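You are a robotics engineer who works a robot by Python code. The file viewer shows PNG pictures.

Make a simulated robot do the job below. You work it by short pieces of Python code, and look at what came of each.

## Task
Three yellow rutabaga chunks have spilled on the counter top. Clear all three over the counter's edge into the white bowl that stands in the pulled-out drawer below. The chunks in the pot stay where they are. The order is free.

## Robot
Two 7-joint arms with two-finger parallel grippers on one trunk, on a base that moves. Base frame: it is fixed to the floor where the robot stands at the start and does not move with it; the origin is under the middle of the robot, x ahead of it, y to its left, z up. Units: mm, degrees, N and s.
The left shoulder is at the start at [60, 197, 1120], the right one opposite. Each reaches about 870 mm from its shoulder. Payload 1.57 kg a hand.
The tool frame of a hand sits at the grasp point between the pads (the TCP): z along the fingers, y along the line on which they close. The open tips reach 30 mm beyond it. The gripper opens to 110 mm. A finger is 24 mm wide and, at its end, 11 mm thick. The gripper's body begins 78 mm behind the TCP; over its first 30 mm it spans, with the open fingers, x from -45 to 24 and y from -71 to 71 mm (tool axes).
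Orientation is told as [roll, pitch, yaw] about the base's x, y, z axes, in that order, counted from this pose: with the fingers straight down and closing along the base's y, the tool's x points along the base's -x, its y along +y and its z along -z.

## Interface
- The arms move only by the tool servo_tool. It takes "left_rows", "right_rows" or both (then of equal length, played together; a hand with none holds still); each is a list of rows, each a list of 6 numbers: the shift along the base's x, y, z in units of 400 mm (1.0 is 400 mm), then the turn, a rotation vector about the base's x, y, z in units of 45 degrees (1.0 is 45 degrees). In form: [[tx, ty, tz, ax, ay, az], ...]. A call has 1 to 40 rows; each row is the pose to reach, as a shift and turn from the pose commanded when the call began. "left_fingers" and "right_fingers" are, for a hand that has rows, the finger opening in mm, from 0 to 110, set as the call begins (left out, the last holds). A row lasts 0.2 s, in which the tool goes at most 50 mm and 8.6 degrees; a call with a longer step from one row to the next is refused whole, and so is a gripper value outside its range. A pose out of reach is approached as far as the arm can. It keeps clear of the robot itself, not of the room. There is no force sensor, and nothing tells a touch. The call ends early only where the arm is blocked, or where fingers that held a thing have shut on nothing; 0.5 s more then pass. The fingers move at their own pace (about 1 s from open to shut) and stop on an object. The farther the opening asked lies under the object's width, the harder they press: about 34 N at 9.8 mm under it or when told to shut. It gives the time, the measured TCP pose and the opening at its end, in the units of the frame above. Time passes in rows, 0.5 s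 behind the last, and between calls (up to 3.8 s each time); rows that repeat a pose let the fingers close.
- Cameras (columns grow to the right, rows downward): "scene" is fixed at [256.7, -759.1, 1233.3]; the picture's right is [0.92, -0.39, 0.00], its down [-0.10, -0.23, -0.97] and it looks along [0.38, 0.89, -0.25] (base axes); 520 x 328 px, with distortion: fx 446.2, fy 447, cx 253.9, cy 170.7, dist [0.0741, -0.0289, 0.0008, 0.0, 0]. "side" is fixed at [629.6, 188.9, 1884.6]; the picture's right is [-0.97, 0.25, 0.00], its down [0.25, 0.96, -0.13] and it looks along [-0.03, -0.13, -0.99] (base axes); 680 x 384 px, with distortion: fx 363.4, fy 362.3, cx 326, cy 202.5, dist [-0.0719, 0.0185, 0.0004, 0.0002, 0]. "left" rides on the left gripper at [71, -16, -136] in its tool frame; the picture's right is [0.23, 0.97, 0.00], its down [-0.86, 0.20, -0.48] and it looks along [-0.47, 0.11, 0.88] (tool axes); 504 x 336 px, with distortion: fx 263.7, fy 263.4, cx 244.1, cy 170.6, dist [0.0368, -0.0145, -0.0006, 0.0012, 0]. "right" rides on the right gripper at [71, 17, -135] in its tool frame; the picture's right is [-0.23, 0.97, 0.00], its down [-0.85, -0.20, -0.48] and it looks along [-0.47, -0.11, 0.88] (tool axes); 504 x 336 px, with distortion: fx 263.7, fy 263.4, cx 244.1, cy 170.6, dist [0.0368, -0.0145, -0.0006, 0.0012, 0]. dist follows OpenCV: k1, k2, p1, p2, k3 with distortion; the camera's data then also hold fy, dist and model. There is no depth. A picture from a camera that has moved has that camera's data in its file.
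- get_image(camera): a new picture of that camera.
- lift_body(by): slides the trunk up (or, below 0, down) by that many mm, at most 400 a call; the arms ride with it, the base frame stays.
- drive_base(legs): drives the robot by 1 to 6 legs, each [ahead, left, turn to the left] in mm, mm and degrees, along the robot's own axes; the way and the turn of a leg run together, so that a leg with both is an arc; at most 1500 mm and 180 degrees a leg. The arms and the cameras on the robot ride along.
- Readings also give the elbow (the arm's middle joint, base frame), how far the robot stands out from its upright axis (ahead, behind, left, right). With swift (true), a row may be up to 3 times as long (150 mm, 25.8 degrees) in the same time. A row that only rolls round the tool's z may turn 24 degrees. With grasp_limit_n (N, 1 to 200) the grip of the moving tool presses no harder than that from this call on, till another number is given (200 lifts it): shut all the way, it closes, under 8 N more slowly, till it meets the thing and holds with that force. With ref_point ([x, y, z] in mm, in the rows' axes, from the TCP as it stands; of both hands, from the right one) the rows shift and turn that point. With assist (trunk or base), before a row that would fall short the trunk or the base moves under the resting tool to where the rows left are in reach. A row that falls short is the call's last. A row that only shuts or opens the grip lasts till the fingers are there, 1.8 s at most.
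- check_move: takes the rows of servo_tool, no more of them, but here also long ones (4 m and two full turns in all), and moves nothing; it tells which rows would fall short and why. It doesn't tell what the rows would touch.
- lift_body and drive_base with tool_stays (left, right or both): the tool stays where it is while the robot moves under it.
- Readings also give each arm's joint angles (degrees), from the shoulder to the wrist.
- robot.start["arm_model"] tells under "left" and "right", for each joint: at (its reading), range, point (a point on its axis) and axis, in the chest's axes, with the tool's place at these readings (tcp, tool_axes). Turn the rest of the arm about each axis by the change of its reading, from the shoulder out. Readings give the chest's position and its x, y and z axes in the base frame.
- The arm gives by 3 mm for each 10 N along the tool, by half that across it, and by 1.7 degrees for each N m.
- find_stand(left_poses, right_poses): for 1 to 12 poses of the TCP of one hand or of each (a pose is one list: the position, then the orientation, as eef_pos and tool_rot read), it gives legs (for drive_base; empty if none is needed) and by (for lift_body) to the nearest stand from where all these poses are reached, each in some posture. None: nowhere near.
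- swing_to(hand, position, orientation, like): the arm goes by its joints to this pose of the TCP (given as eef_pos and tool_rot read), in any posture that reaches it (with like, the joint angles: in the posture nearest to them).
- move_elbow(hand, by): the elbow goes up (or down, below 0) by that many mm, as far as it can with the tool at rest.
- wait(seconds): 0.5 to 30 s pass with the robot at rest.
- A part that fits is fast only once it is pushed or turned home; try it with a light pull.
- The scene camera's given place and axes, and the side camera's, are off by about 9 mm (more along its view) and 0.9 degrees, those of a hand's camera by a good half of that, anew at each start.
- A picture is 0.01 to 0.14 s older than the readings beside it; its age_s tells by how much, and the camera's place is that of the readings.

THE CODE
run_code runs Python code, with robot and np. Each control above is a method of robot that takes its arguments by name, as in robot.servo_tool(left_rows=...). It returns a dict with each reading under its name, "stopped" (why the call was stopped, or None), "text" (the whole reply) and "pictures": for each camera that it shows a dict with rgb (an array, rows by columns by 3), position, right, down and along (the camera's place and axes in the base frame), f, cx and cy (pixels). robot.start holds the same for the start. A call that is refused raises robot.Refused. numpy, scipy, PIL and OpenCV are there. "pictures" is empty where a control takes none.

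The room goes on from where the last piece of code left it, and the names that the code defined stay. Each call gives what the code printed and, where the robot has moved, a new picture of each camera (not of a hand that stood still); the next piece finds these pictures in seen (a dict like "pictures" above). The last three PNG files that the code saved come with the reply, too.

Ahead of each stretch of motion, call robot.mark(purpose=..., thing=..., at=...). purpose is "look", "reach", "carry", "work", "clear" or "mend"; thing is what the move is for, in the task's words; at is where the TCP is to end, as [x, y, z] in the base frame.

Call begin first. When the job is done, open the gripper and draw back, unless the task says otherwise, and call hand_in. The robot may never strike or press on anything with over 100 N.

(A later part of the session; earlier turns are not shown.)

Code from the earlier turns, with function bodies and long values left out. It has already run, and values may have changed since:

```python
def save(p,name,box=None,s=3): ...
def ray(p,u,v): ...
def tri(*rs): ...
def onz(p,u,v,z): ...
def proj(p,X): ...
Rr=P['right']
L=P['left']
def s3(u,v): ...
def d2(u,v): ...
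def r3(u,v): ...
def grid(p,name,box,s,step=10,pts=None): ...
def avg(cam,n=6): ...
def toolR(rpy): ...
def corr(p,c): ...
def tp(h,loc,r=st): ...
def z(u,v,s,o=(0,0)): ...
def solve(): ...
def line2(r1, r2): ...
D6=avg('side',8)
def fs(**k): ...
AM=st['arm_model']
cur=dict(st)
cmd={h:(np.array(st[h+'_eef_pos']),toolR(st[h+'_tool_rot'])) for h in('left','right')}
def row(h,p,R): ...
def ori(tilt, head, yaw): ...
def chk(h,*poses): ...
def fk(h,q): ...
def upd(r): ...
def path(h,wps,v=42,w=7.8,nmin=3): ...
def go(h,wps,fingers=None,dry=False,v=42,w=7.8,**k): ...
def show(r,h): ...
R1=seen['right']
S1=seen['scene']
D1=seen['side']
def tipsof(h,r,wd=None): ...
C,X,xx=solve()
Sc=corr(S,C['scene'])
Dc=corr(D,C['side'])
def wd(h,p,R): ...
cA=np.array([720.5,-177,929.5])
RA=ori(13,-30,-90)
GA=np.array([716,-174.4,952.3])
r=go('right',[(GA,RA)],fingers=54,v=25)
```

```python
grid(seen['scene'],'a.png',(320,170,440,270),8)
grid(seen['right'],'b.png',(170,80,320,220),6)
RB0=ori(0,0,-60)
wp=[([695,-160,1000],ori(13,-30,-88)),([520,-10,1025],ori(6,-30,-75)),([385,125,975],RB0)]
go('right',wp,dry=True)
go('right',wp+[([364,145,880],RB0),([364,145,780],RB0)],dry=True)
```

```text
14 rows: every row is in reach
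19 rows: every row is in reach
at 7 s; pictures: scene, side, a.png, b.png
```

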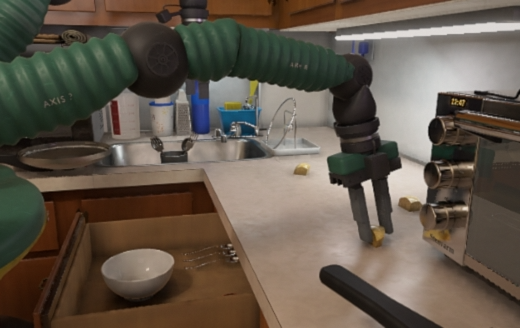

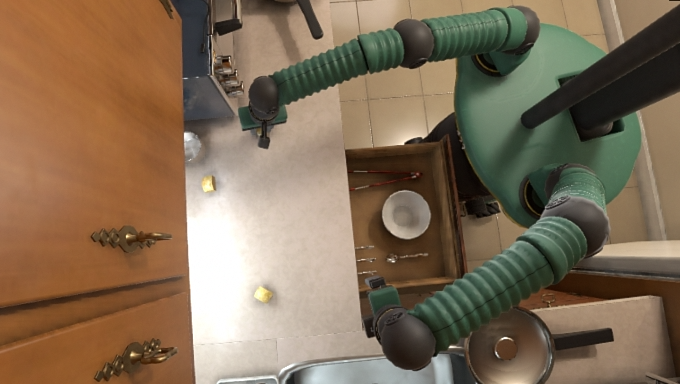

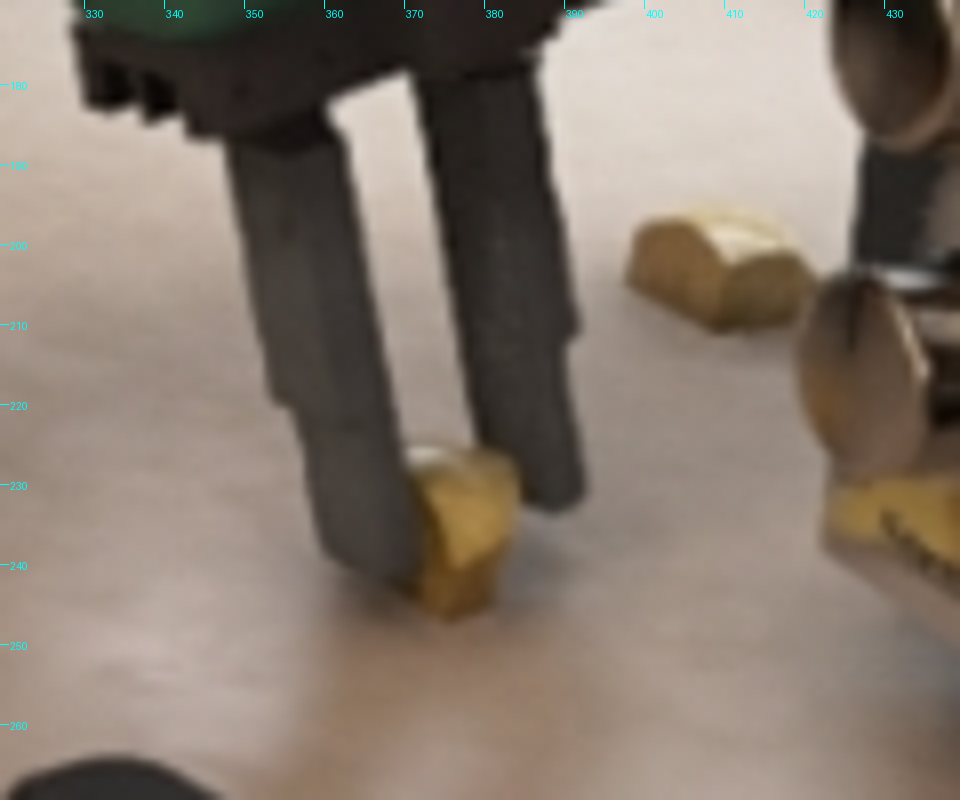

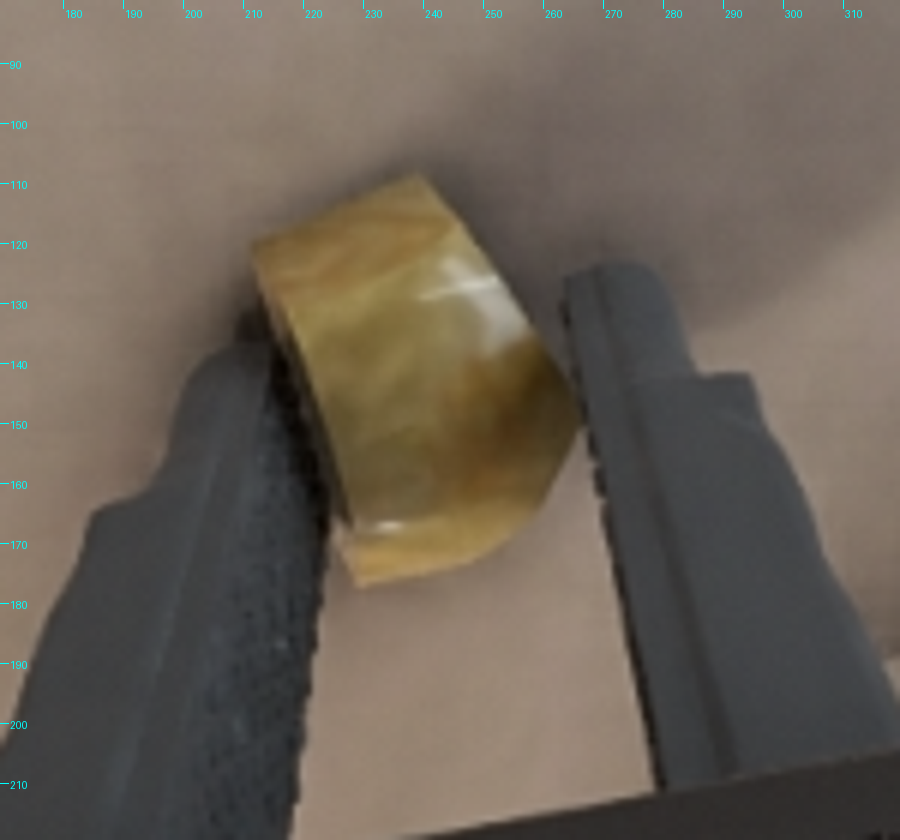

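```python
robot.mark(purpose='carry',thing='rutabaga chunk to the white bowl',at=[364,145,785])
r=go('right',[([693,-165,995],ori(13,-30,-90)),([550,-95,1012],ori(0,0,-85))])
```

```text
7 rows: every row is in reach
{'stopped': None, 't': 9.1, 'right_eef_pos': [549.6, -95.9, 1009.8], 'right_tool_rot': [-0.1, -0.1, -85.1], 'right_gripper_width': 28.7, 'right_joint angles': [-10.3, 34.0, 2.2, 81.8, -1.4, 64.2, 97.8], 'right_elbow': [260.9, -163.0, 1355.9], 'chest position': [3.5, 1.7, 1119.4]}
at 9 s; pictures: scene, right, side
```

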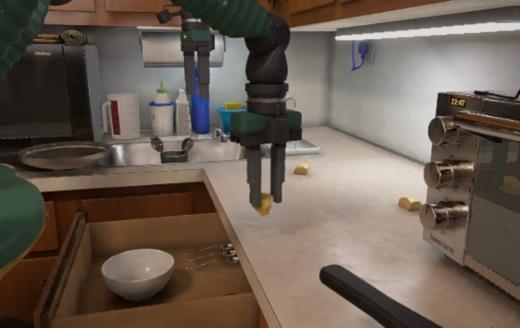

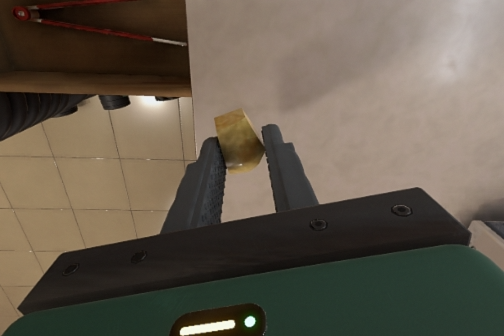

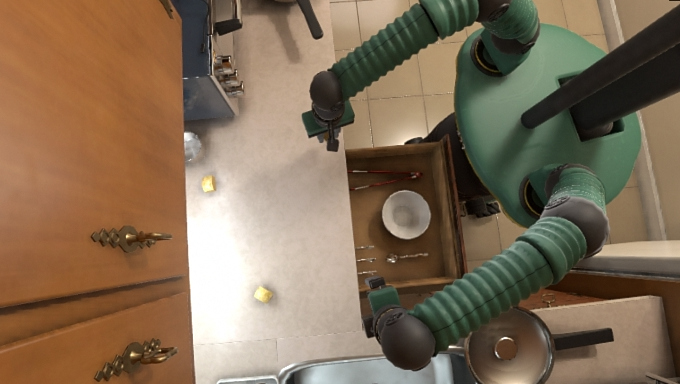

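```python
R2=avg('right',6);r2=dict(cur);S2=seen['scene'];D2=seen['side']
def bright(p,g=.55): return dict(p,rgb=np.clip(255*(p['rgb']/255.)**g,0,255).astype(np.uint8))
grid(bright(R2),'a.png',(0,40,200,180),7)
grid(corr(S2,C['scene']),'b.png',(235,170,300,230),12,pts=tipsof('right',r2))
R2c=corr(R2,C['right'])
for uv in[(0,141),(25,130),(50,117),(75,105),(93,96)]:
    print(uv,[onz(R2c,*uv,h)[:2].round().tolist() for h in(300,500,650,700,730)])
for uv in[(455,112),(445,118),(436,125),(424,138)]:
    print(uv,[onz(Dc,*uv,h)[:2].round().tolist() for h in(300,500,650,700,730)])
```

```text
(0, 141) [[-306.0, -256.0], [-102.0, -201.0], [52.0, -159.0], [103.0, -146.0], [134.0, -137.0]]
(25, 130) [[-203.0, -230.0], [-22.0, -181.0], [113.0, -144.0], [158.0, -132.0], [185.0, -125.0]]
(50, 117) [[-100.0, -199.0], [56.0, -158.0], [173.0, -126.0], [212.0, -116.0], [236.0, -110.0]]
(75, 105) [[-3.0, -173.0], [130.0, -137.0], [230.0, -111.0], [264.0, -102.0], [284.0, -96.0]]
(93, 96) [[65.0, -153.0], [182.0, -122.0], [270.0, -99.0], [300.0, -91.0], [317.0, -87.0]]
(455, 112) [[-111.0, -273.0], [-18.0, -215.0], [52.0, -171.0], [75.0, -156.0], [89.0, -148.0]]
(445, 118) [[-57.0, -257.0], [30.0, -200.0], [95.0, -158.0], [116.0, -144.0], [129.0, -136.0]]
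(436, 125) [[-6.0, -234.0], [74.0, -181.0], [134.0, -141.0], [154.0, -127.0], [166.0, -119.0]]
(424, 138) [[67.0, -189.0], [138.0, -141.0], [191.0, -105.0], [209.0, -93.0], [219.0, -86.0]]
at 9 s; pictures: a.png, b.png
```

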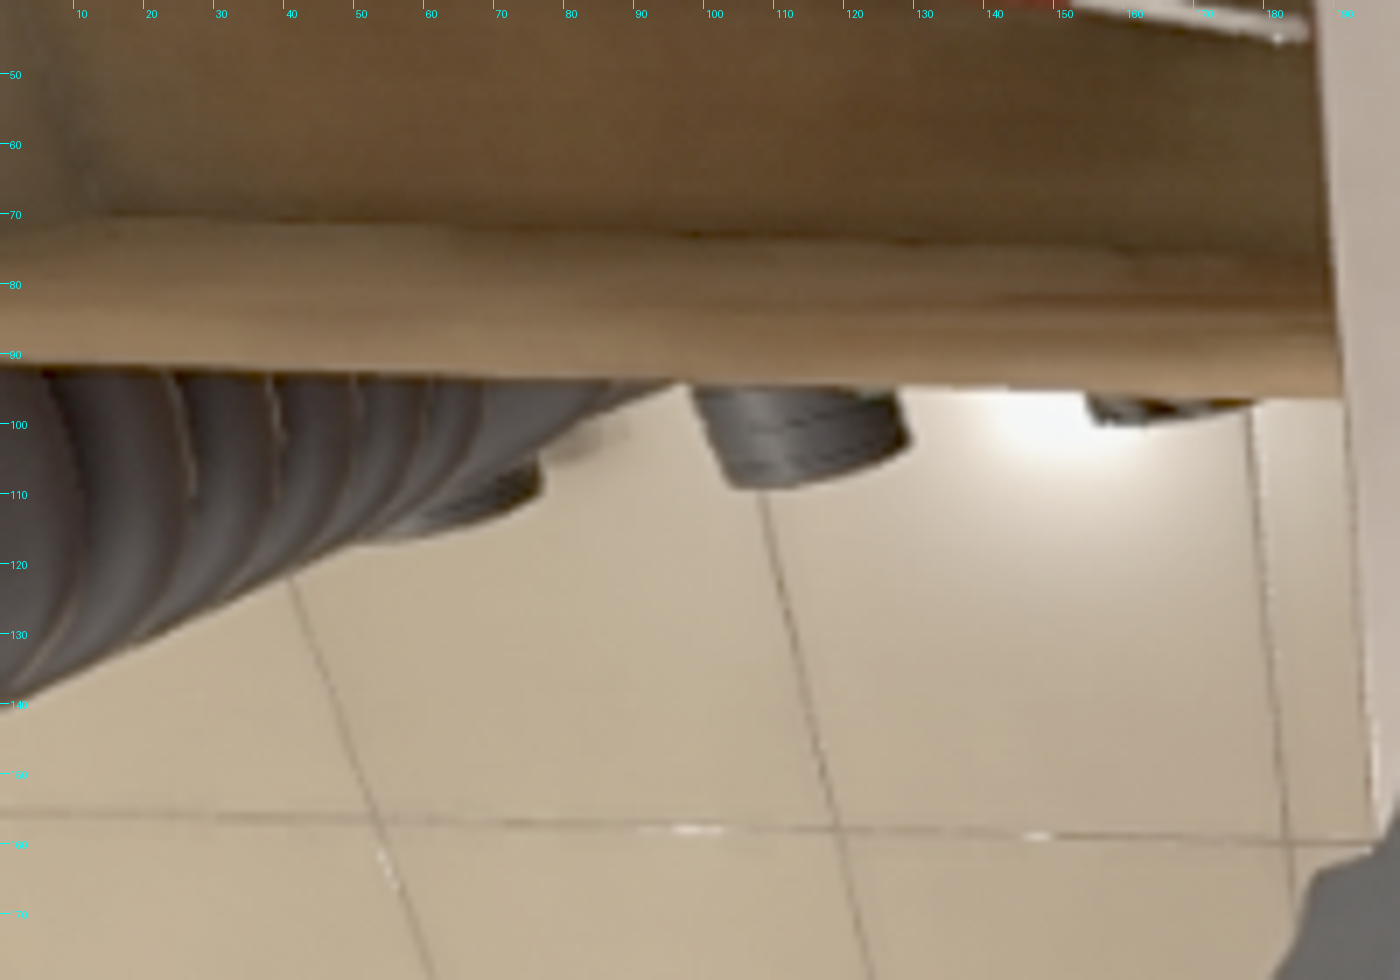

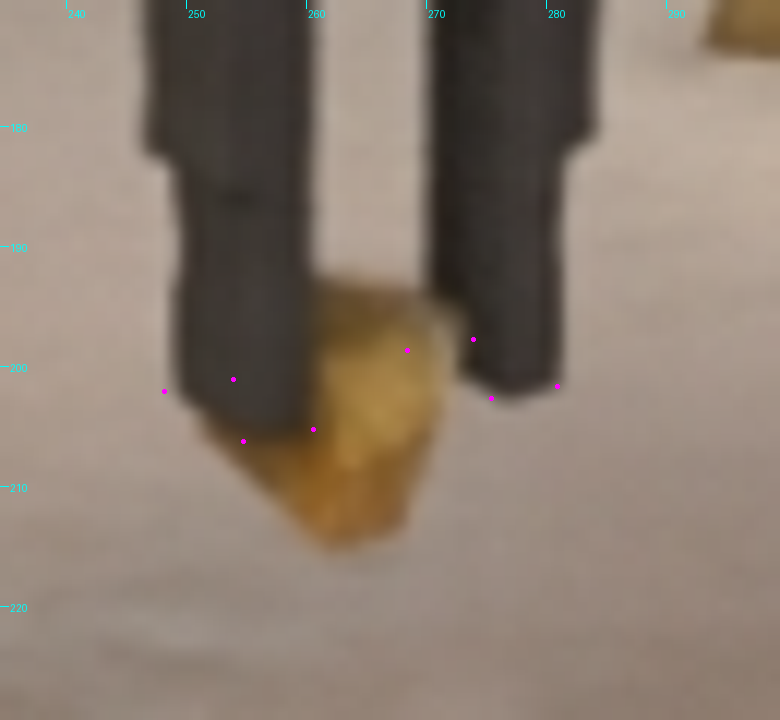

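```python
Rc0=corr(Rr,C['right'])
print('bowl bottom',tri(ray(Dc,402.2,215.7),ray(Rc0,*z(1127,100,3))))
th=np.linspace(0,2*np.pi,24,endpoint=False)
circ=lambda r,h,c=(363.7,144.7):[[c[0]+r*np.cos(t),c[1]+r*np.sin(t),h] for t in th]
grid(Sc,'a.png',(90,235,190,315),10,pts=circ(75,790)+circ(60,750)+circ(33,720))
grid(Rc0,'b.png',(335,0,450,90),8,pts=circ(75,790)+circ(31,730))
rings=[[(6,93),(10,103),(10.7,115),(8,128),(2,137)],[(23.5,93),(26,102),(26.7,112),(24,123),(19,130)],[(37.5,93),(39.5,102),(39.5,110),(37,119),(33,125)],[(50,93),(51,102),(50,110),(47,116),(43,120.5)],[(61,93),(61.3,101),(59,109),(55,114),(52,116)]]
for rg in rings[:3]:
    for h in(600,650,700,730):print(h,[onz(R2c,*uv,h)[:2].round().tolist() for uv in rg])
    print()
for uv in[(0,315),(10,315.7),(20,317.7),(33,321.5)]:print(uv,[onz(Sc,*uv,h)[:2].round().tolist() for h in(700,730,760,790)])
print([onz(Dc,*uv,740)[:2].round().tolist() for uv in[(458,196),(475,195),(490,194),(455,112),(445,118),(436,125)]])
```

```text
bowl bottom (array([363.6, 145.1, 730.5]), [0.3, 0.3])
600 [[72.0, -78.0], [69.0, -98.0], [56.0, -122.0], [35.0, -148.0], [10.0, -165.0]]
650 [[117.0, -73.0], [114.0, -91.0], [102.0, -113.0], [83.0, -136.0], [61.0, -152.0]]
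700 [[162.0, -68.0], [159.0, -84.0], [148.0, -104.0], [131.0, -125.0], [111.0, -139.0]]
730 [[188.0, -65.0], [186.0, -80.0], [176.0, -98.0], [160.0, -118.0], [141.0, -131.0]]

600 [[107.0, -83.0], [102.0, -101.0], [92.0, -120.0], [74.0, -142.0], [55.0, -155.0]]
650 [[148.0, -78.0], [144.0, -93.0], [135.0, -111.0], [118.0, -131.0], [101.0, -143.0]]
700 [[190.0, -72.0], [186.0, -86.0], [178.0, -102.0], [163.0, -120.0], [148.0, -131.0]]
730 [[214.0, -69.0], [211.0, -82.0], [204.0, -97.0], [190.0, -113.0], [175.0, -123.0]]

600 [[134.0, -87.0], [129.0, -104.0], [120.0, -120.0], [105.0, -137.0], [90.0, -148.0]]
650 [[173.0, -81.0], [168.0, -97.0], [161.0, -111.0], [147.0, -127.0], [133.0, -137.0]]
700 [[212.0, -75.0], [208.0, -89.0], [201.0, -102.0], [189.0, -116.0], [176.0, -125.0]]
730 [[236.0, -71.0], [231.0, -85.0], [225.0, -97.0], [214.0, -110.0], [202.0, -118.0]]

(0, 315) [[94.0, 212.0], [103.0, 157.0], [112.0, 102.0], [121.0, 47.0]]
(10, 315.7) [[113.0, 201.0], [121.0, 147.0], [129.0, 92.0], [136.0, 38.0]]
(20, 317.7) [[132.0, 185.0], [138.0, 131.0], [145.0, 78.0], [152.0, 25.0]]
(33, 321.5) [[156.0, 159.0], [162.0, 107.0], [167.0, 55.0], [173.0, 3.0]]
[[172.0, 130.0], [116.0, 141.0], [67.0, 151.0], [94.0, -145.0], [134.0, -133.0], [170.0, -117.0]]
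at 9 s; pictures: a.png, b.png
```

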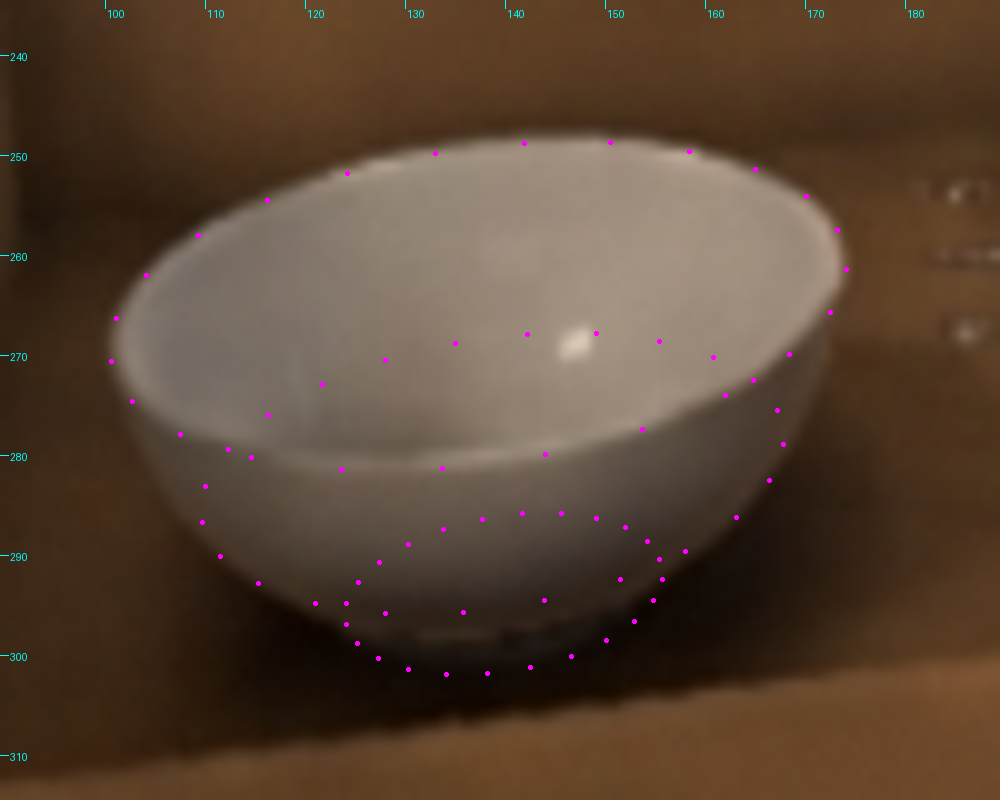

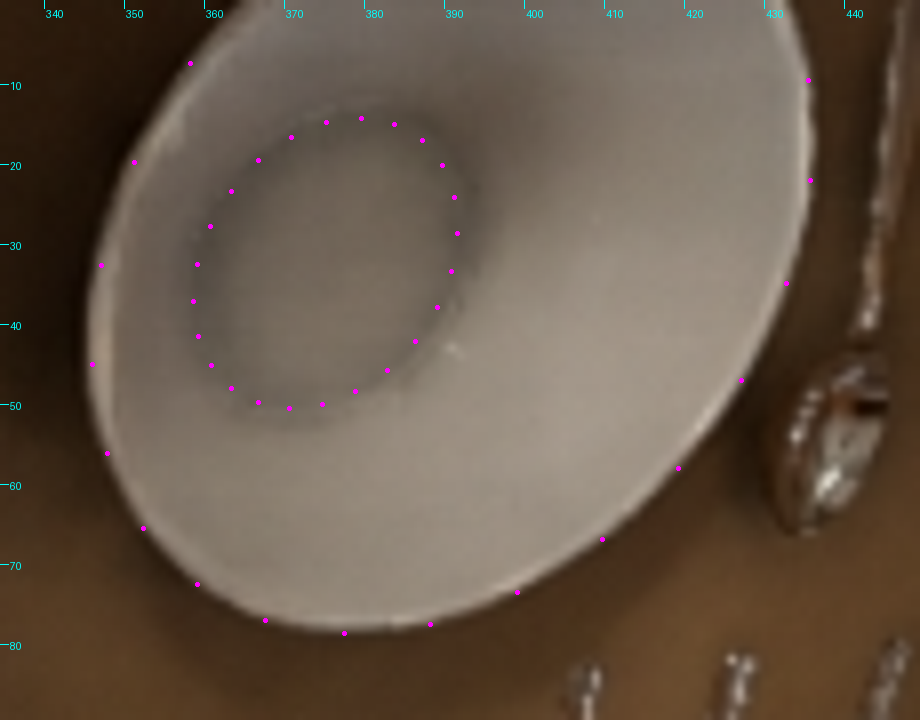

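```python
RB0=ori(0,0,-50);PA=np.array([374,154,779.])
robot.mark(purpose='carry',thing='rutabaga chunk to the white bowl',at=PA.tolist())
r=go('right',[([440,50,995],ori(0,0,-68)),([378,148,885],ori(0,0,-52)),(PA,RB0)],v=38)
if r and not r['stopped'] and np.linalg.norm(cmd['right'][0]-PA)<6:
    robot.mark(purpose='clear',thing='rutabaga chunk in the white bowl',at=PA.tolist())
    r=upd(robot.servo_tool(right_rows=[[0]*6],right_fingers=44));show(r,'right')
```

```text
14 rows: every row is in reach
{'stopped': None, 't': 13.0, 'right_eef_pos': [375.2, 156.5, 779.0], 'right_tool_rot': [0.1, 0.0, -50.3], 'right_gripper_width': 28.7, 'right_joint angles': [-27.4, 59.8, 29.0, 92.8, -42.5, 38.6, 128.7], 'right_elbow': [304.6, -50.5, 1251.0], 'chest position': [2.5, 2.7, 1119.1]}
{'stopped': None, 't': 13.7, 'right_eef_pos': [374.8, 154.6, 778.9], 'right_tool_rot': [0.0, 0.0, -50.3], 'right_gripper_width': 44.1, 'right_joint angles': [-27.3, 59.8, 29.0, 92.8, -42.4, 38.6, 128.6], 'right_elbow': [304.6, -50.5, 1251.0], 'chest position': [2.5, 2.7, 1119.1]}
at 14 s; pictures: scene, right, side
```

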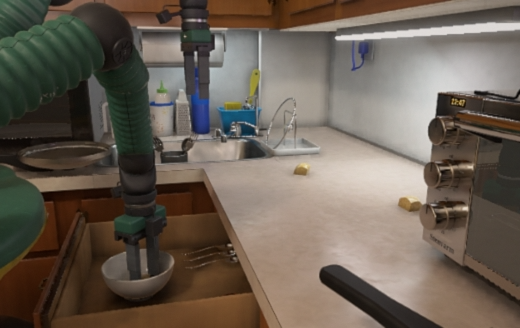

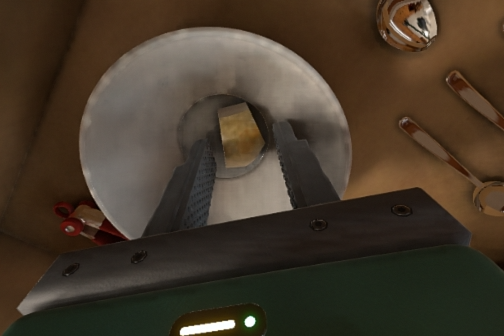

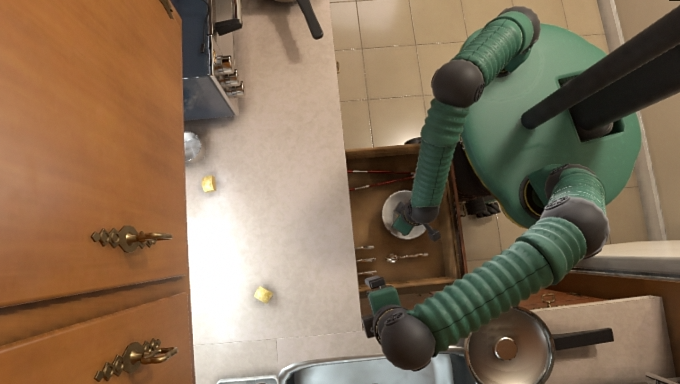

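```python
def box(p,hw,hh,back,front=0):
    return [np.array(p['position'])+a*hw*np.array(p['right'])+b*hh*np.array(p['down'])+c*np.array(p['along']) for a in(-1,1) for b in(-1,1) for c in(-back,front)]
grid(bright(corr(S1,C['scene'])),'a.png',(145,0,225,60),14,pts=box(L,15,15,25))
grid(bright(corr(D1,C['side'])),'b.png',(240,90,305,155),14,pts=box(R1,15,15,25))
grid(bright(dict(Dc,rgb=D6['rgb'])),'c.png',(440,5,505,60),14,pts=box(Rr,15,15,25))
print([onz(Sc,*uv,912).round(1).tolist() for uv in[(397.5,205),(409.5,211.3),(420.5,209.8)]])
cB=np.array([891,-65,927.])
for t,hd in((56,5),(57,5),(58,5),(59,5),(60,5)):
    R=ori(t,hd,hd);G=cB-R[:,2]*21
    print(t,G.round(1),wd('right',G,R),'low tip',(G+R@[12,0,30]).round(1),'cam',(G+R@[71,17,-135]).round(1))
```

```text
[[883.2, -41.0, 912.0], [879.7, -81.0, 912.0], [906.6, -82.3, 912.0]]
56 [873.7 -66.5 938.7] 624.3 low tip [891.7 -64.9 912. ] cam [721.1 -62.8 955.4]
57 [873.5 -66.5 938.4] 622.1 low tip [892.  -64.9 912. ] cam [720.7 -62.8 952.4]
58 [873.3 -66.6 938.1] 620.0 low tip [892.3 -64.9 912.1] cam [720.2 -62.9 949.5]
59 [873.1 -66.6 937.8] 617.9 low tip [892.5 -64.9 912.1] cam [719.9 -62.9 946.5]
60 [872.9 -66.6 937.5] 616.0 low tip [892.8 -64.8 912.1] cam [719.6 -62.9 943.5]
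at 14 s; pictures: a.png, b.png, c.png
```

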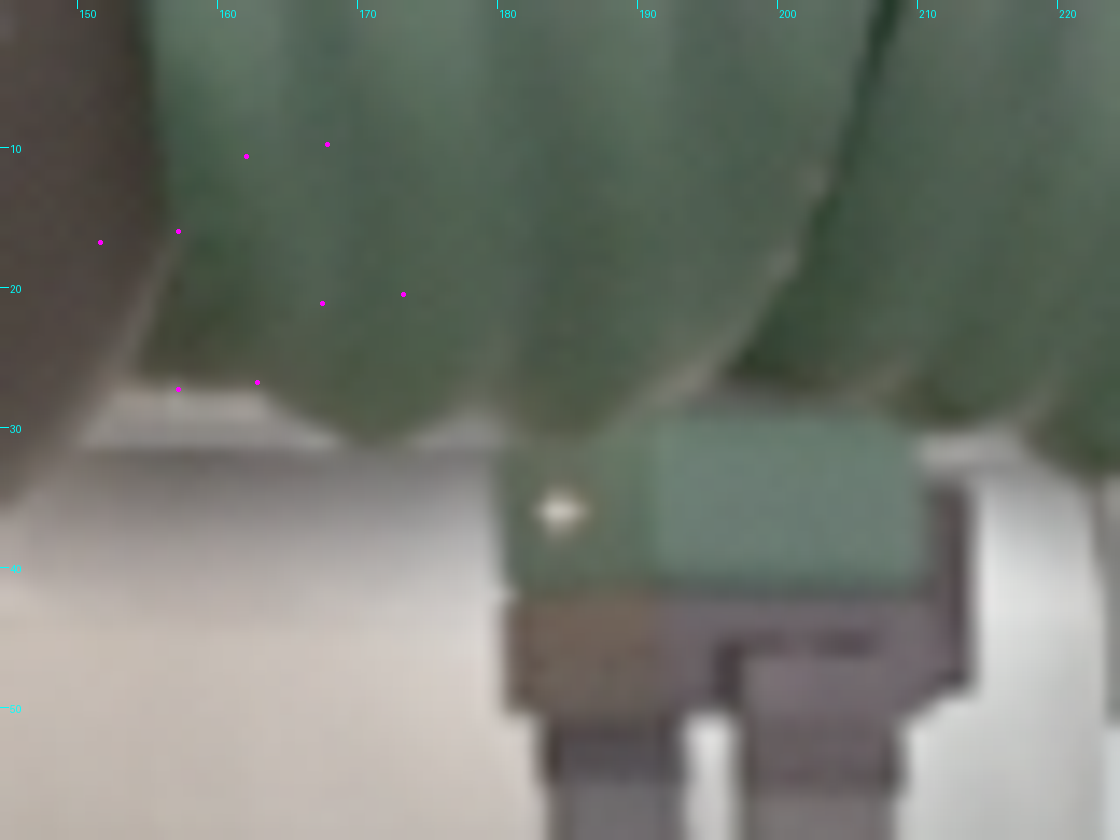

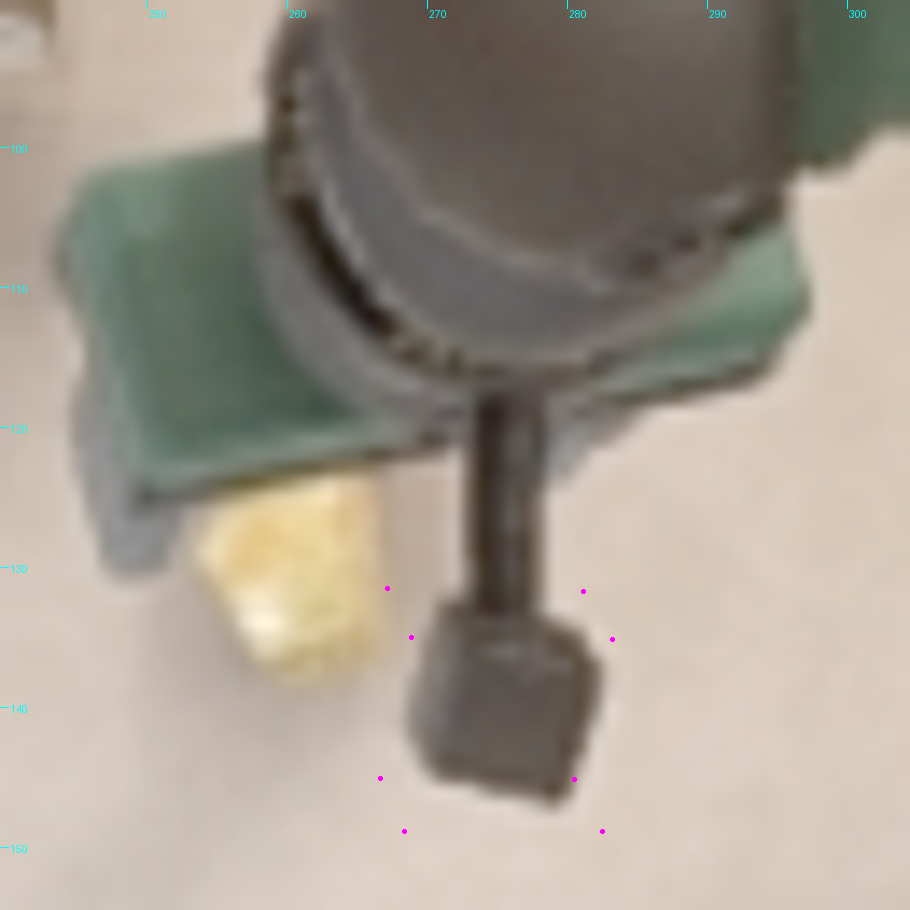

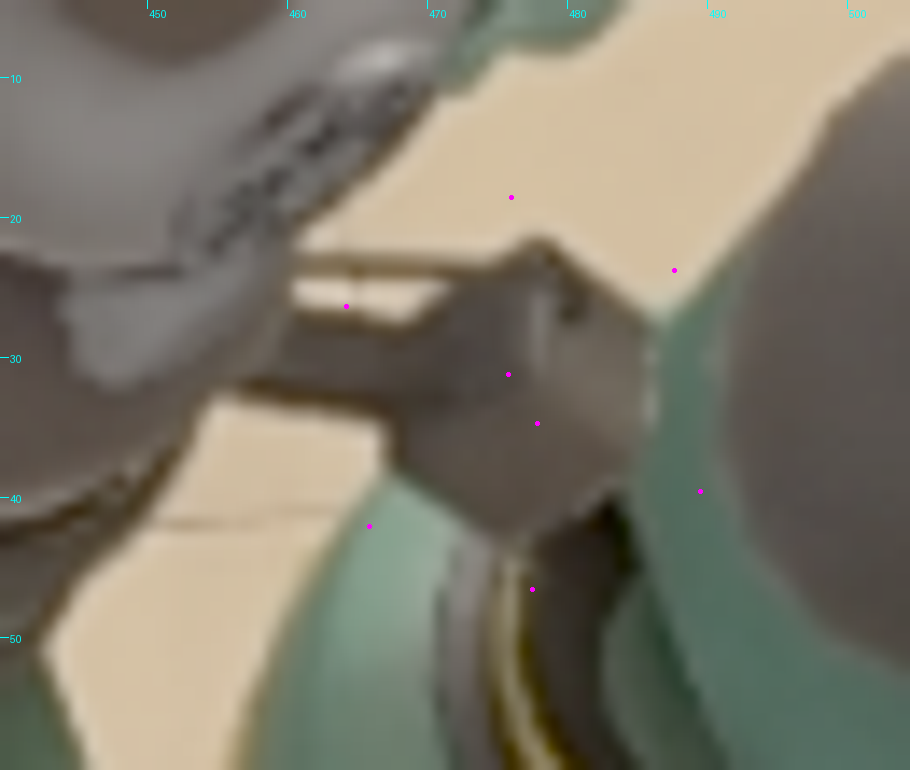

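```python
RB=ori(60,5,5);GB=np.array([874,-65,941.]);preB=GB-RB[:,2]*70+[0,0,8]
wp=[([378,148,885],ori(0,0,-48)),([460,70,1000],ori(12,5,-28)),([680,-55,1015],ori(48,5,0)),(preB,RB)]
print([wd('right',p,R) for p,R in path('right',wp+[(GB,RB)])])
go('right',wp+[(GB,RB)],dry=True)
robot.mark(purpose='reach',thing='far rutabaga chunk by the steel cup',at=GB.tolist())
r=go('right',wp)
```

```text
[477.4, 472.3, 468.5, 466.2, 462.4, 458.5, 454.1, 448.0, 441.7, 436.8, 434.6, 437.4, 447.6, 466.9, 490.2, 517.7, 551.6, 585.7, 606.7, 617.0]
20 rows: every row is in reach
18 rows: every row is in reach
{'stopped': None, 't': 18.4, 'right_eef_pos': [812.6, -68.8, 983.8], 'right_tool_rot': [-0.5, -59.7, 5.7], 'right_gripper_width': 44.1, 'right_joint angles': [-0.1, 58.5, 20.2, 68.8, -119.7, 15.6, 108.2], 'right_elbow': [342.9, -183.5, 1252.9], 'chest position': [3.7, 1.6, 1119.2]}
at 18 s; pictures: scene, right, side
```

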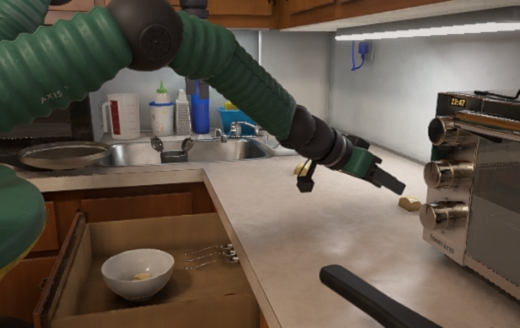

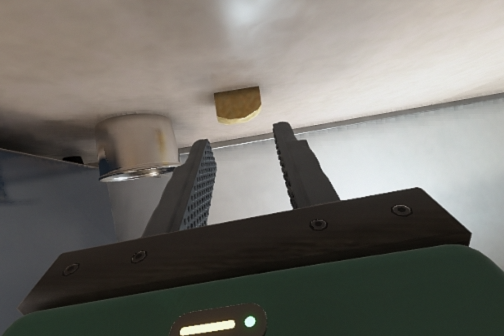

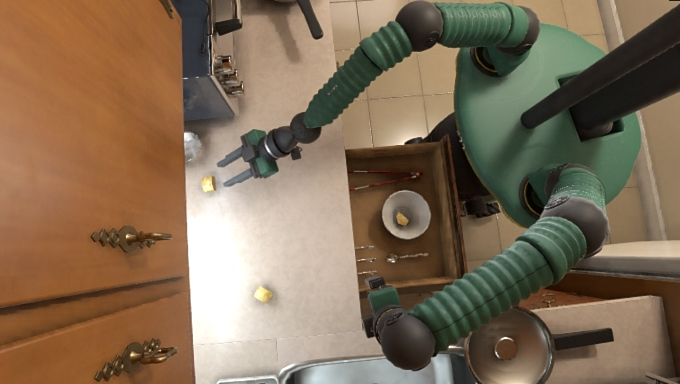

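```python
R3=seen['right'];S3=seen['scene'];r3_=dict(cur);R3c=corr(R3,C['right'])
gt=[GB+RB@[sx,sy,30] for sx in(-12,12) for sy in(-22,22)]
grid(R3c,'a.png',(180,65,300,160),9,pts=tipsof('right',r3_)+gt)
grid(corr(S3,C['scene']),'b.png',(370,165,430,225),14,pts=tipsof('right',r3_)+gt)
print(tri(ray(R3c,214,93),ray(Sc,409.5,211.3)),tri(ray(R3c,259,86),ray(Sc,397.5,205)))
```

```text
(array([879.2, -81.7, 913.2]), [0.9, 0.9]) (array([881.8, -42.8, 913.9]), [1.1, 1.1])
at 18 s; pictures: a.png, b.png
```

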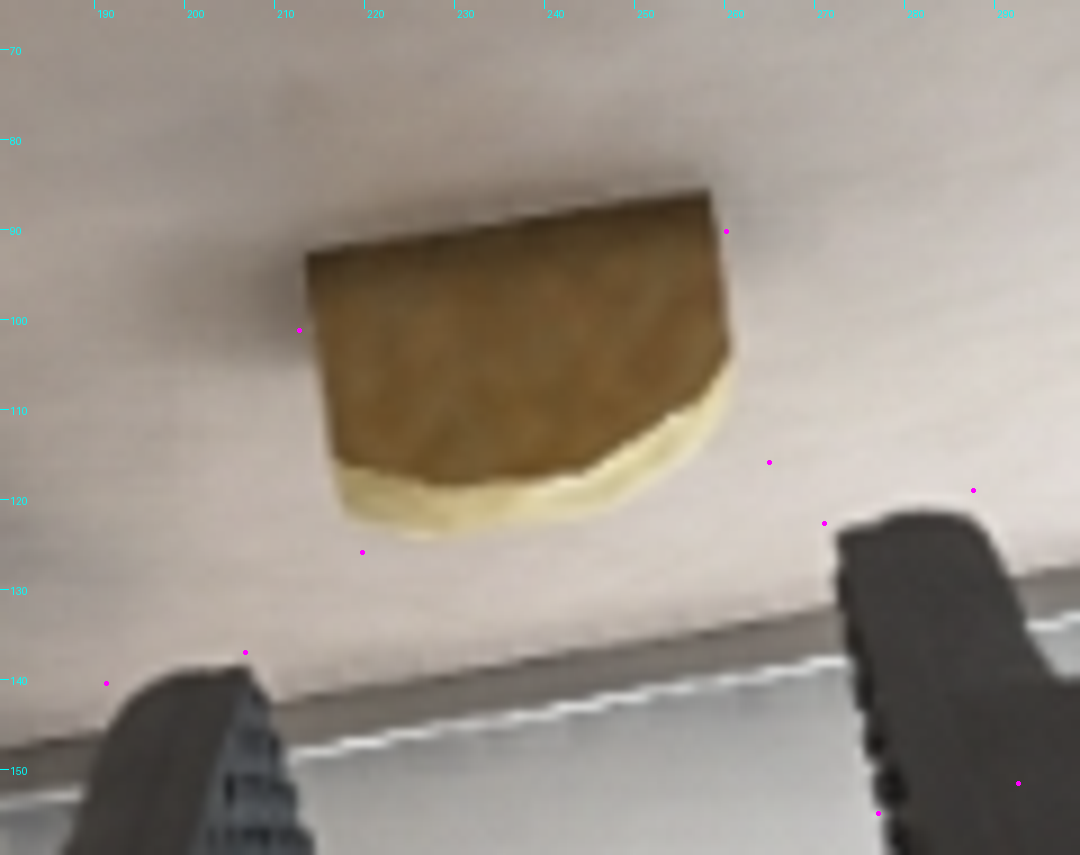

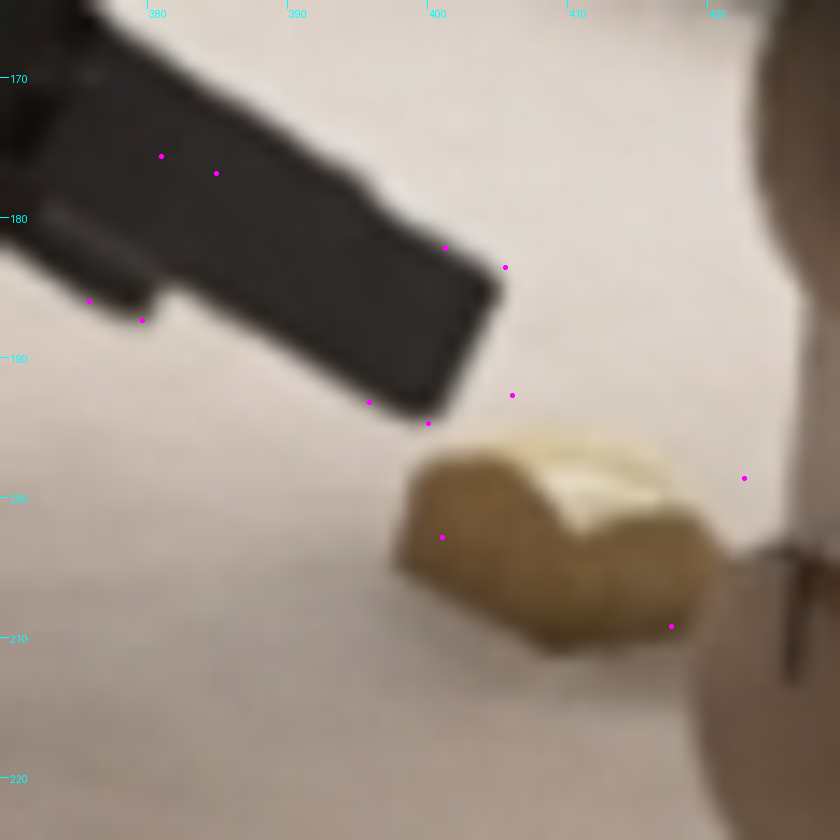

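```python
RB=ori(61,4,4);GB=np.array([896,-63,916.5])-RB@[12,0,30]
print(GB,wd('right',GB,RB),GB+RB@[71,17,-135])
robot.mark(purpose='reach',thing='far rutabaga chunk by the steel cup',at=GB.round().tolist())
r=go('right',[(GB,RB)],fingers=62,v=22)
if r and not r['stopped'] and np.linalg.norm(cmd['right'][0]-GB)<4.5:
    r=upd(robot.servo_tool(right_rows=[[0]*6],right_fingers=0,grasp_limit_n=15));show(r,'right')
    grid(robot.get_image(camera='scene')['pictures']['scene'],'a.png',(300,140,440,240),8)
    grid(robot.get_image(camera='right')['pictures']['right'],'b.png',(160,80,330,220),6)
```

```text
[875.62886846 -64.42448828 941.53972509] 616.4 [722.31933541 -58.1034229  944.89102462]
6 rows: every row is in reach
{'stopped': None, 't': 20.8, 'right_eef_pos': [876.8, -66.4, 940.7], 'right_tool_rot': [-0.2, -61.1, 4.0], 'right_gripper_width': 61.9, 'right_joint angles': [-4.2, 80.3, 24.2, 33.1, -80.1, 15.2, 60.4], 'right_elbow': [371.8, -161.2, 1141.2], 'chest position': [3.8, 1.6, 1119.2]}
{'stopped': None, 't': 22.6, 'right_eef_pos': [876.5, -66.6, 940.7], 'right_tool_rot': [0.8, -61.0, 3.3], 'right_gripper_width': 39.8, 'right_joint angles': [-4.0, 80.3, 24.7, 33.0, -79.5, 15.2, 59.7], 'right_elbow': [372.4, -161.7, 1139.0], 'chest position': [3.9, 1.6, 1119.2]}
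at 23 s; pictures: scene, right, side, a.png, b.png
```

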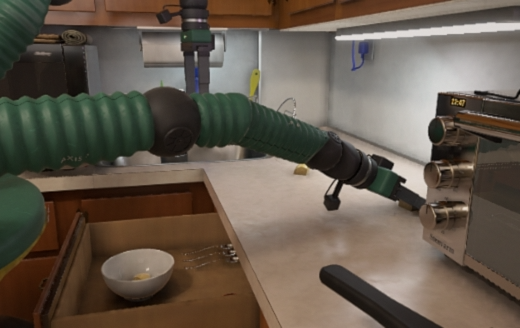

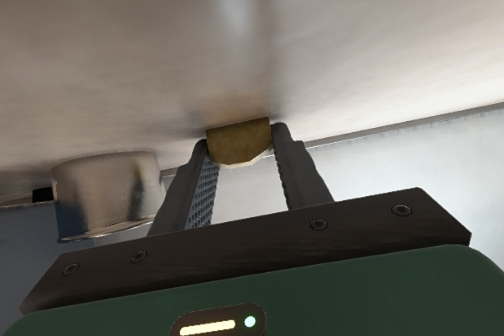

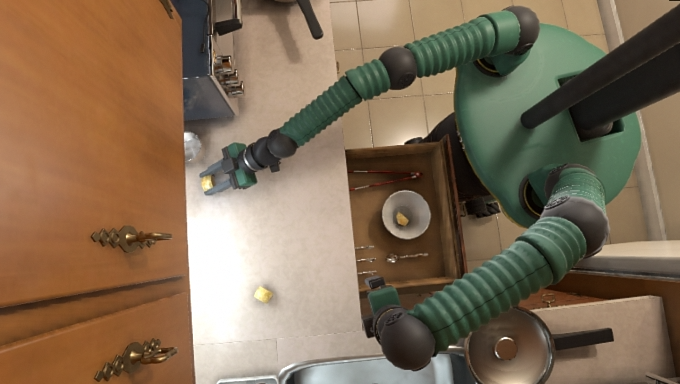

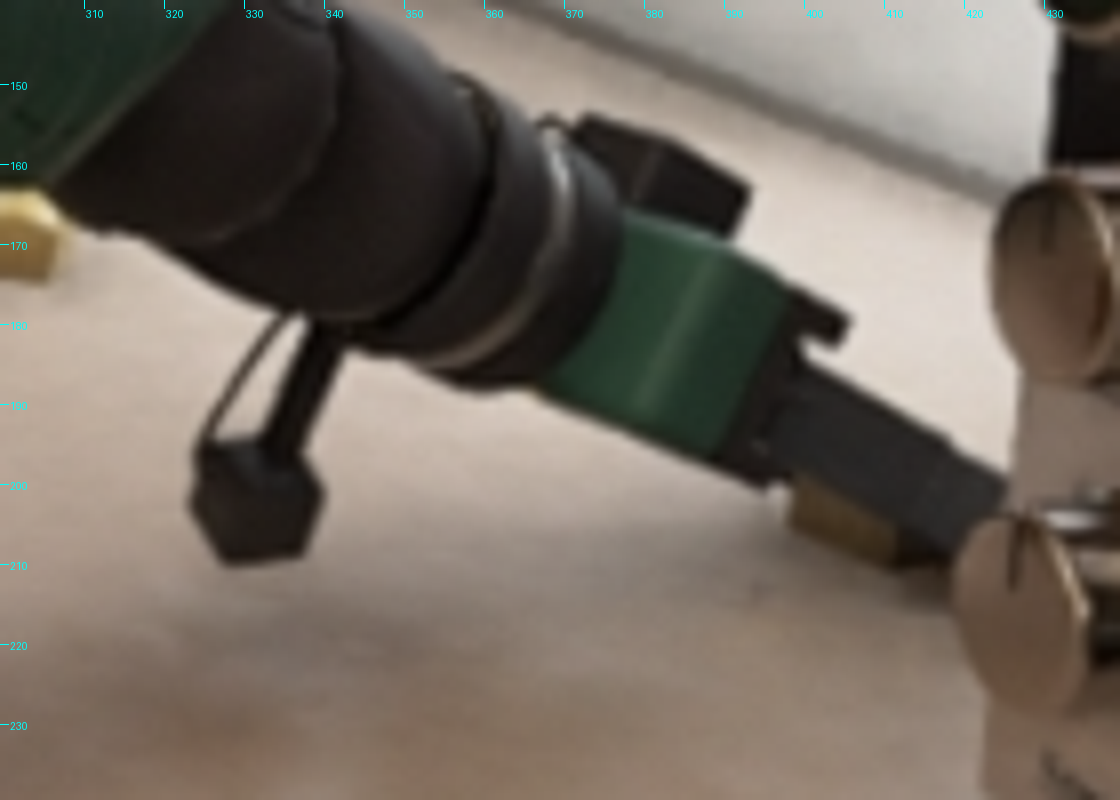

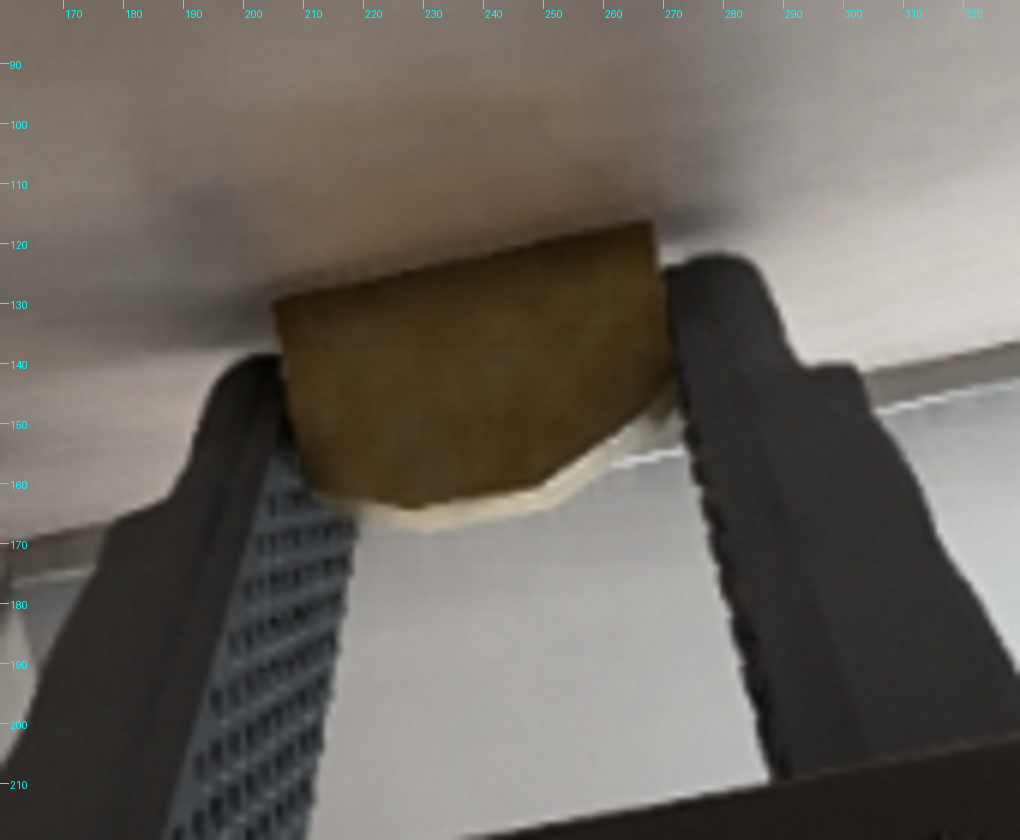

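```python
def yellow(p,bx):
    im=p['rgb'][bx[1]:bx[3],bx[0]:bx[2]].astype(float);m=(im[...,0]-im[...,2]>55)&(im[...,0]>140)
    v,u=np.nonzero(m);return u+bx[0],v+bx[1]
u,v=yellow(seen['side'],(390,205,418,232));hd=np.array([np.cos(np.radians(40)),np.sin(np.radians(40)),0]);bc=np.array([363.7,145,0])
pts=np.array([onz(Dc,a,b,745) for a,b in zip(u,v)]);print(pts.mean(0),np.percentile((pts-bc)@hd,[2,50,98]))
RP=ori(8,40,40);PB=bc-hd*21+[0,0,781]
robot.mark(purpose='carry',thing='rutabaga chunk to the white bowl',at=PB.round().tolist())
r=go('right',[([835,-66,990],ori(60,4,4)),([640,-10,1020],ori(38,18,18)),([440,95,1000],ori(14,34,34)),(PB+[6,0,110],RP),(PB,RP)],v=40)
if r and not r['stopped'] and np.linalg.norm(cmd['right'][0]-PB)<6:
    robot.mark(purpose='clear',thing='rutabaga chunk in the white bowl',at=PB.round().tolist())
    r=upd(robot.servo_tool(right_rows=[[0]*6],right_fingers=52));show(r,'right')
```

```text
[372.09764706 154.77882353 745.        ] [ 1.26439675 12.21535939 26.57463808]
21 rows: every row is in reach
{'stopped': None, 't': 27.9, 'right_eef_pos': [347.5, 131.8, 782.6], 'right_tool_rot': [-0.2, -8.0, 40.3], 'right_gripper_width': 39.3, 'right_joint angles': [-24.0, 53.9, 31.0, 110.4, -67.9, 27.2, 64.9], 'right_elbow': [300.3, -68.2, 1278.8], 'chest position': [1.9, 1.8, 1119.2]}
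{'stopped': None, 't': 28.6, 'right_eef_pos': [347.8, 132.1, 782.8], 'right_tool_rot': [-0.2, -7.9, 40.3], 'right_gripper_width': 51.8, 'right_joint angles': [-23.9, 54.0, 31.1, 110.3, -67.7, 27.3, 64.6], 'right_elbow': [298.2, -72.5, 1278.1], 'chest position': [1.9, 1.8, 1119.2]}
at 29 s; pictures: scene, right, side
```

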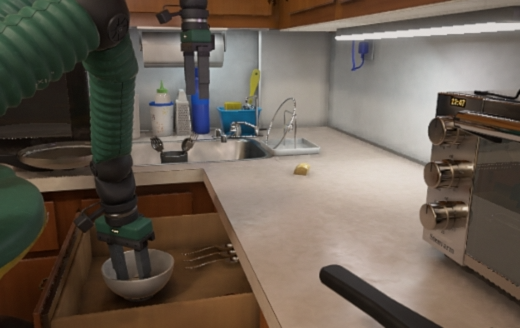

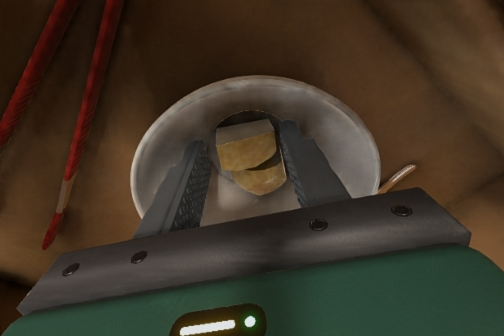

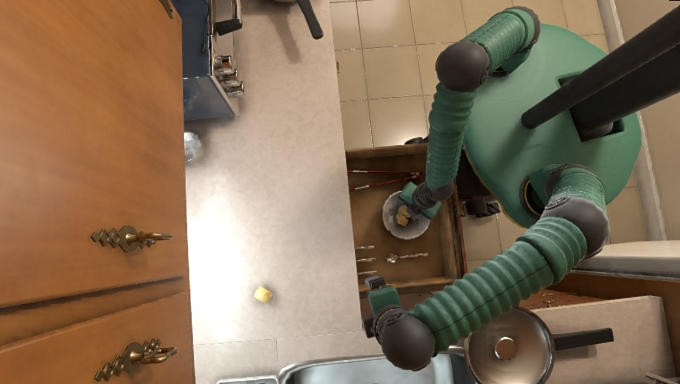

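```python
print([onz(Sc,*z(u-960,v-480,15,(286,153)),913).tolist() for u,v in[(1075,803),(1262,818)]])
RC=ori(49,-33,-39);cC=np.array([817,260,929.5]);GC=cC-RC[:,2]*21;preC=GC-RC[:,2]*70+[0,0,8]
print(GC,wd('left',GC,RC),np.round([(GC+RC@[12,sy,30])[2] for sy in(-38,38)],1))
ok='every row' in chk('left',(preC,RC),(GC,RC))['text']
rest=[395,-140,1060]
robot.mark(purpose='clear',thing='white bowl',at=rest)
r=go('right',[(PB+[4,0,115],RP),([375,20,1010],ori(4,40,24)),(rest,ori(0,0,10))])
if ok and r and not r['stopped']:
    robot.mark(purpose='reach',thing='last rutabaga chunk, near the sink',at=GC.round().tolist())
    r=go('left',[(preC,RC)],fingers=58)
```

```text
[[792.4, 259.9, 913.0], [818.1, 238.5, 913.0]]
[803.70799304 268.63193025 943.27723961] 614.5 [911.6 917.6]
every row is in reach
13 rows: every row is in reach
{'stopped': None, 't': 32.2, 'right_eef_pos': [394.2, -138.9, 1059.2], 'right_tool_rot': [-0.1, 0.0, 9.9], 'right_gripper_width': 51.8, 'right_joint angles': [56.4, 7.8, 70.7, 117.4, -8.6, 60.1, 8.5], 'right_elbow': [118.4, -221.3, 1429.6], 'chest position': [2.4, 0.9, 1119.6]}
10 rows: every row is in reach
{'stopped': None, 't': 35.4, 'left_eef_pos': [757.9, 296.4, 998.3], 'left_tool_rot': [7.2, -48.5, -42.4], 'left_gripper_width': 58.0, 'left_joint angles': [34.9, 60.8, 31.8, 57.9, 20.9, 38.1, -78.0], 'left_elbow': [304.6, 345.3, 1244.1], 'chest position': [2.6, 1.3, 1119.6]}
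at 35 s; pictures: scene, right, left, side
```

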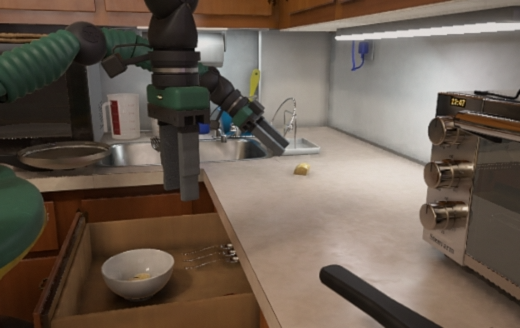

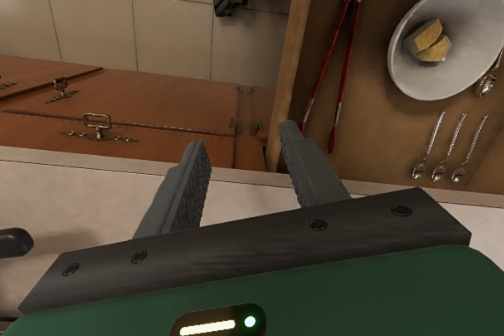

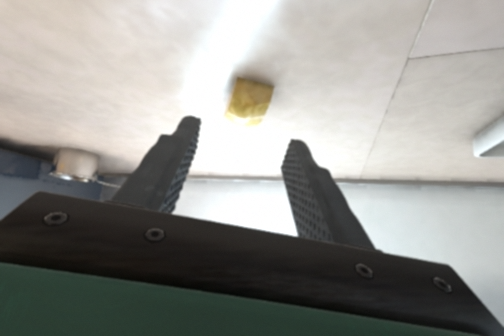

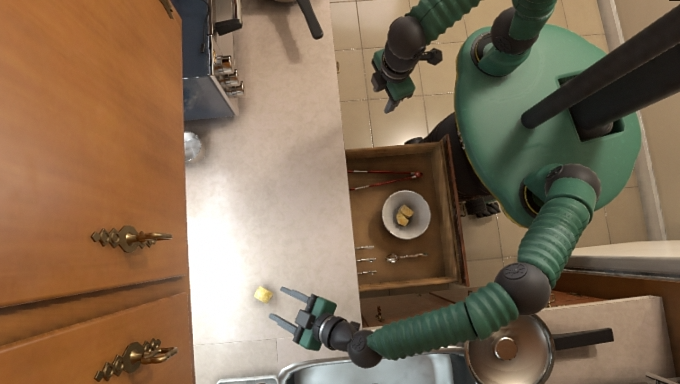

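```python
L4=seen['left'];S4=seen['scene'];D4=seen['side'];R4=seen['right'];r4=dict(cur);L4c=corr(L4,C['left'])
gt=[GC+RC@[sx,sy,30] for sx in(-12,12) for sy in(-16,16)]
grid(L4c,'a.png',(175,60,320,170),8,pts=tipsof('left',r4)+gt)
grid(corr(D4,C['side']),'b.png',(240,270,310,340),13,pts=tipsof('left',r4)+gt)
grid(corr(S4,C['scene']),'c.png',(255,125,325,185),14,pts=tipsof('left',r4)+gt)
print(tri(ray(L4c,237,77),ray(Sc,293.2,174),ray(Dc,272.4,293.2)),onz(L4c,237,77,913),onz(L4c,274,86,913))
```

```text
(array([794.3, 263.5, 912.8]), [0.8, 0.7, 0.5]) [795.2 262.8 913. ] [817.7 285.7 913. ]
at 35 s; pictures: a.png, b.png, c.png
```

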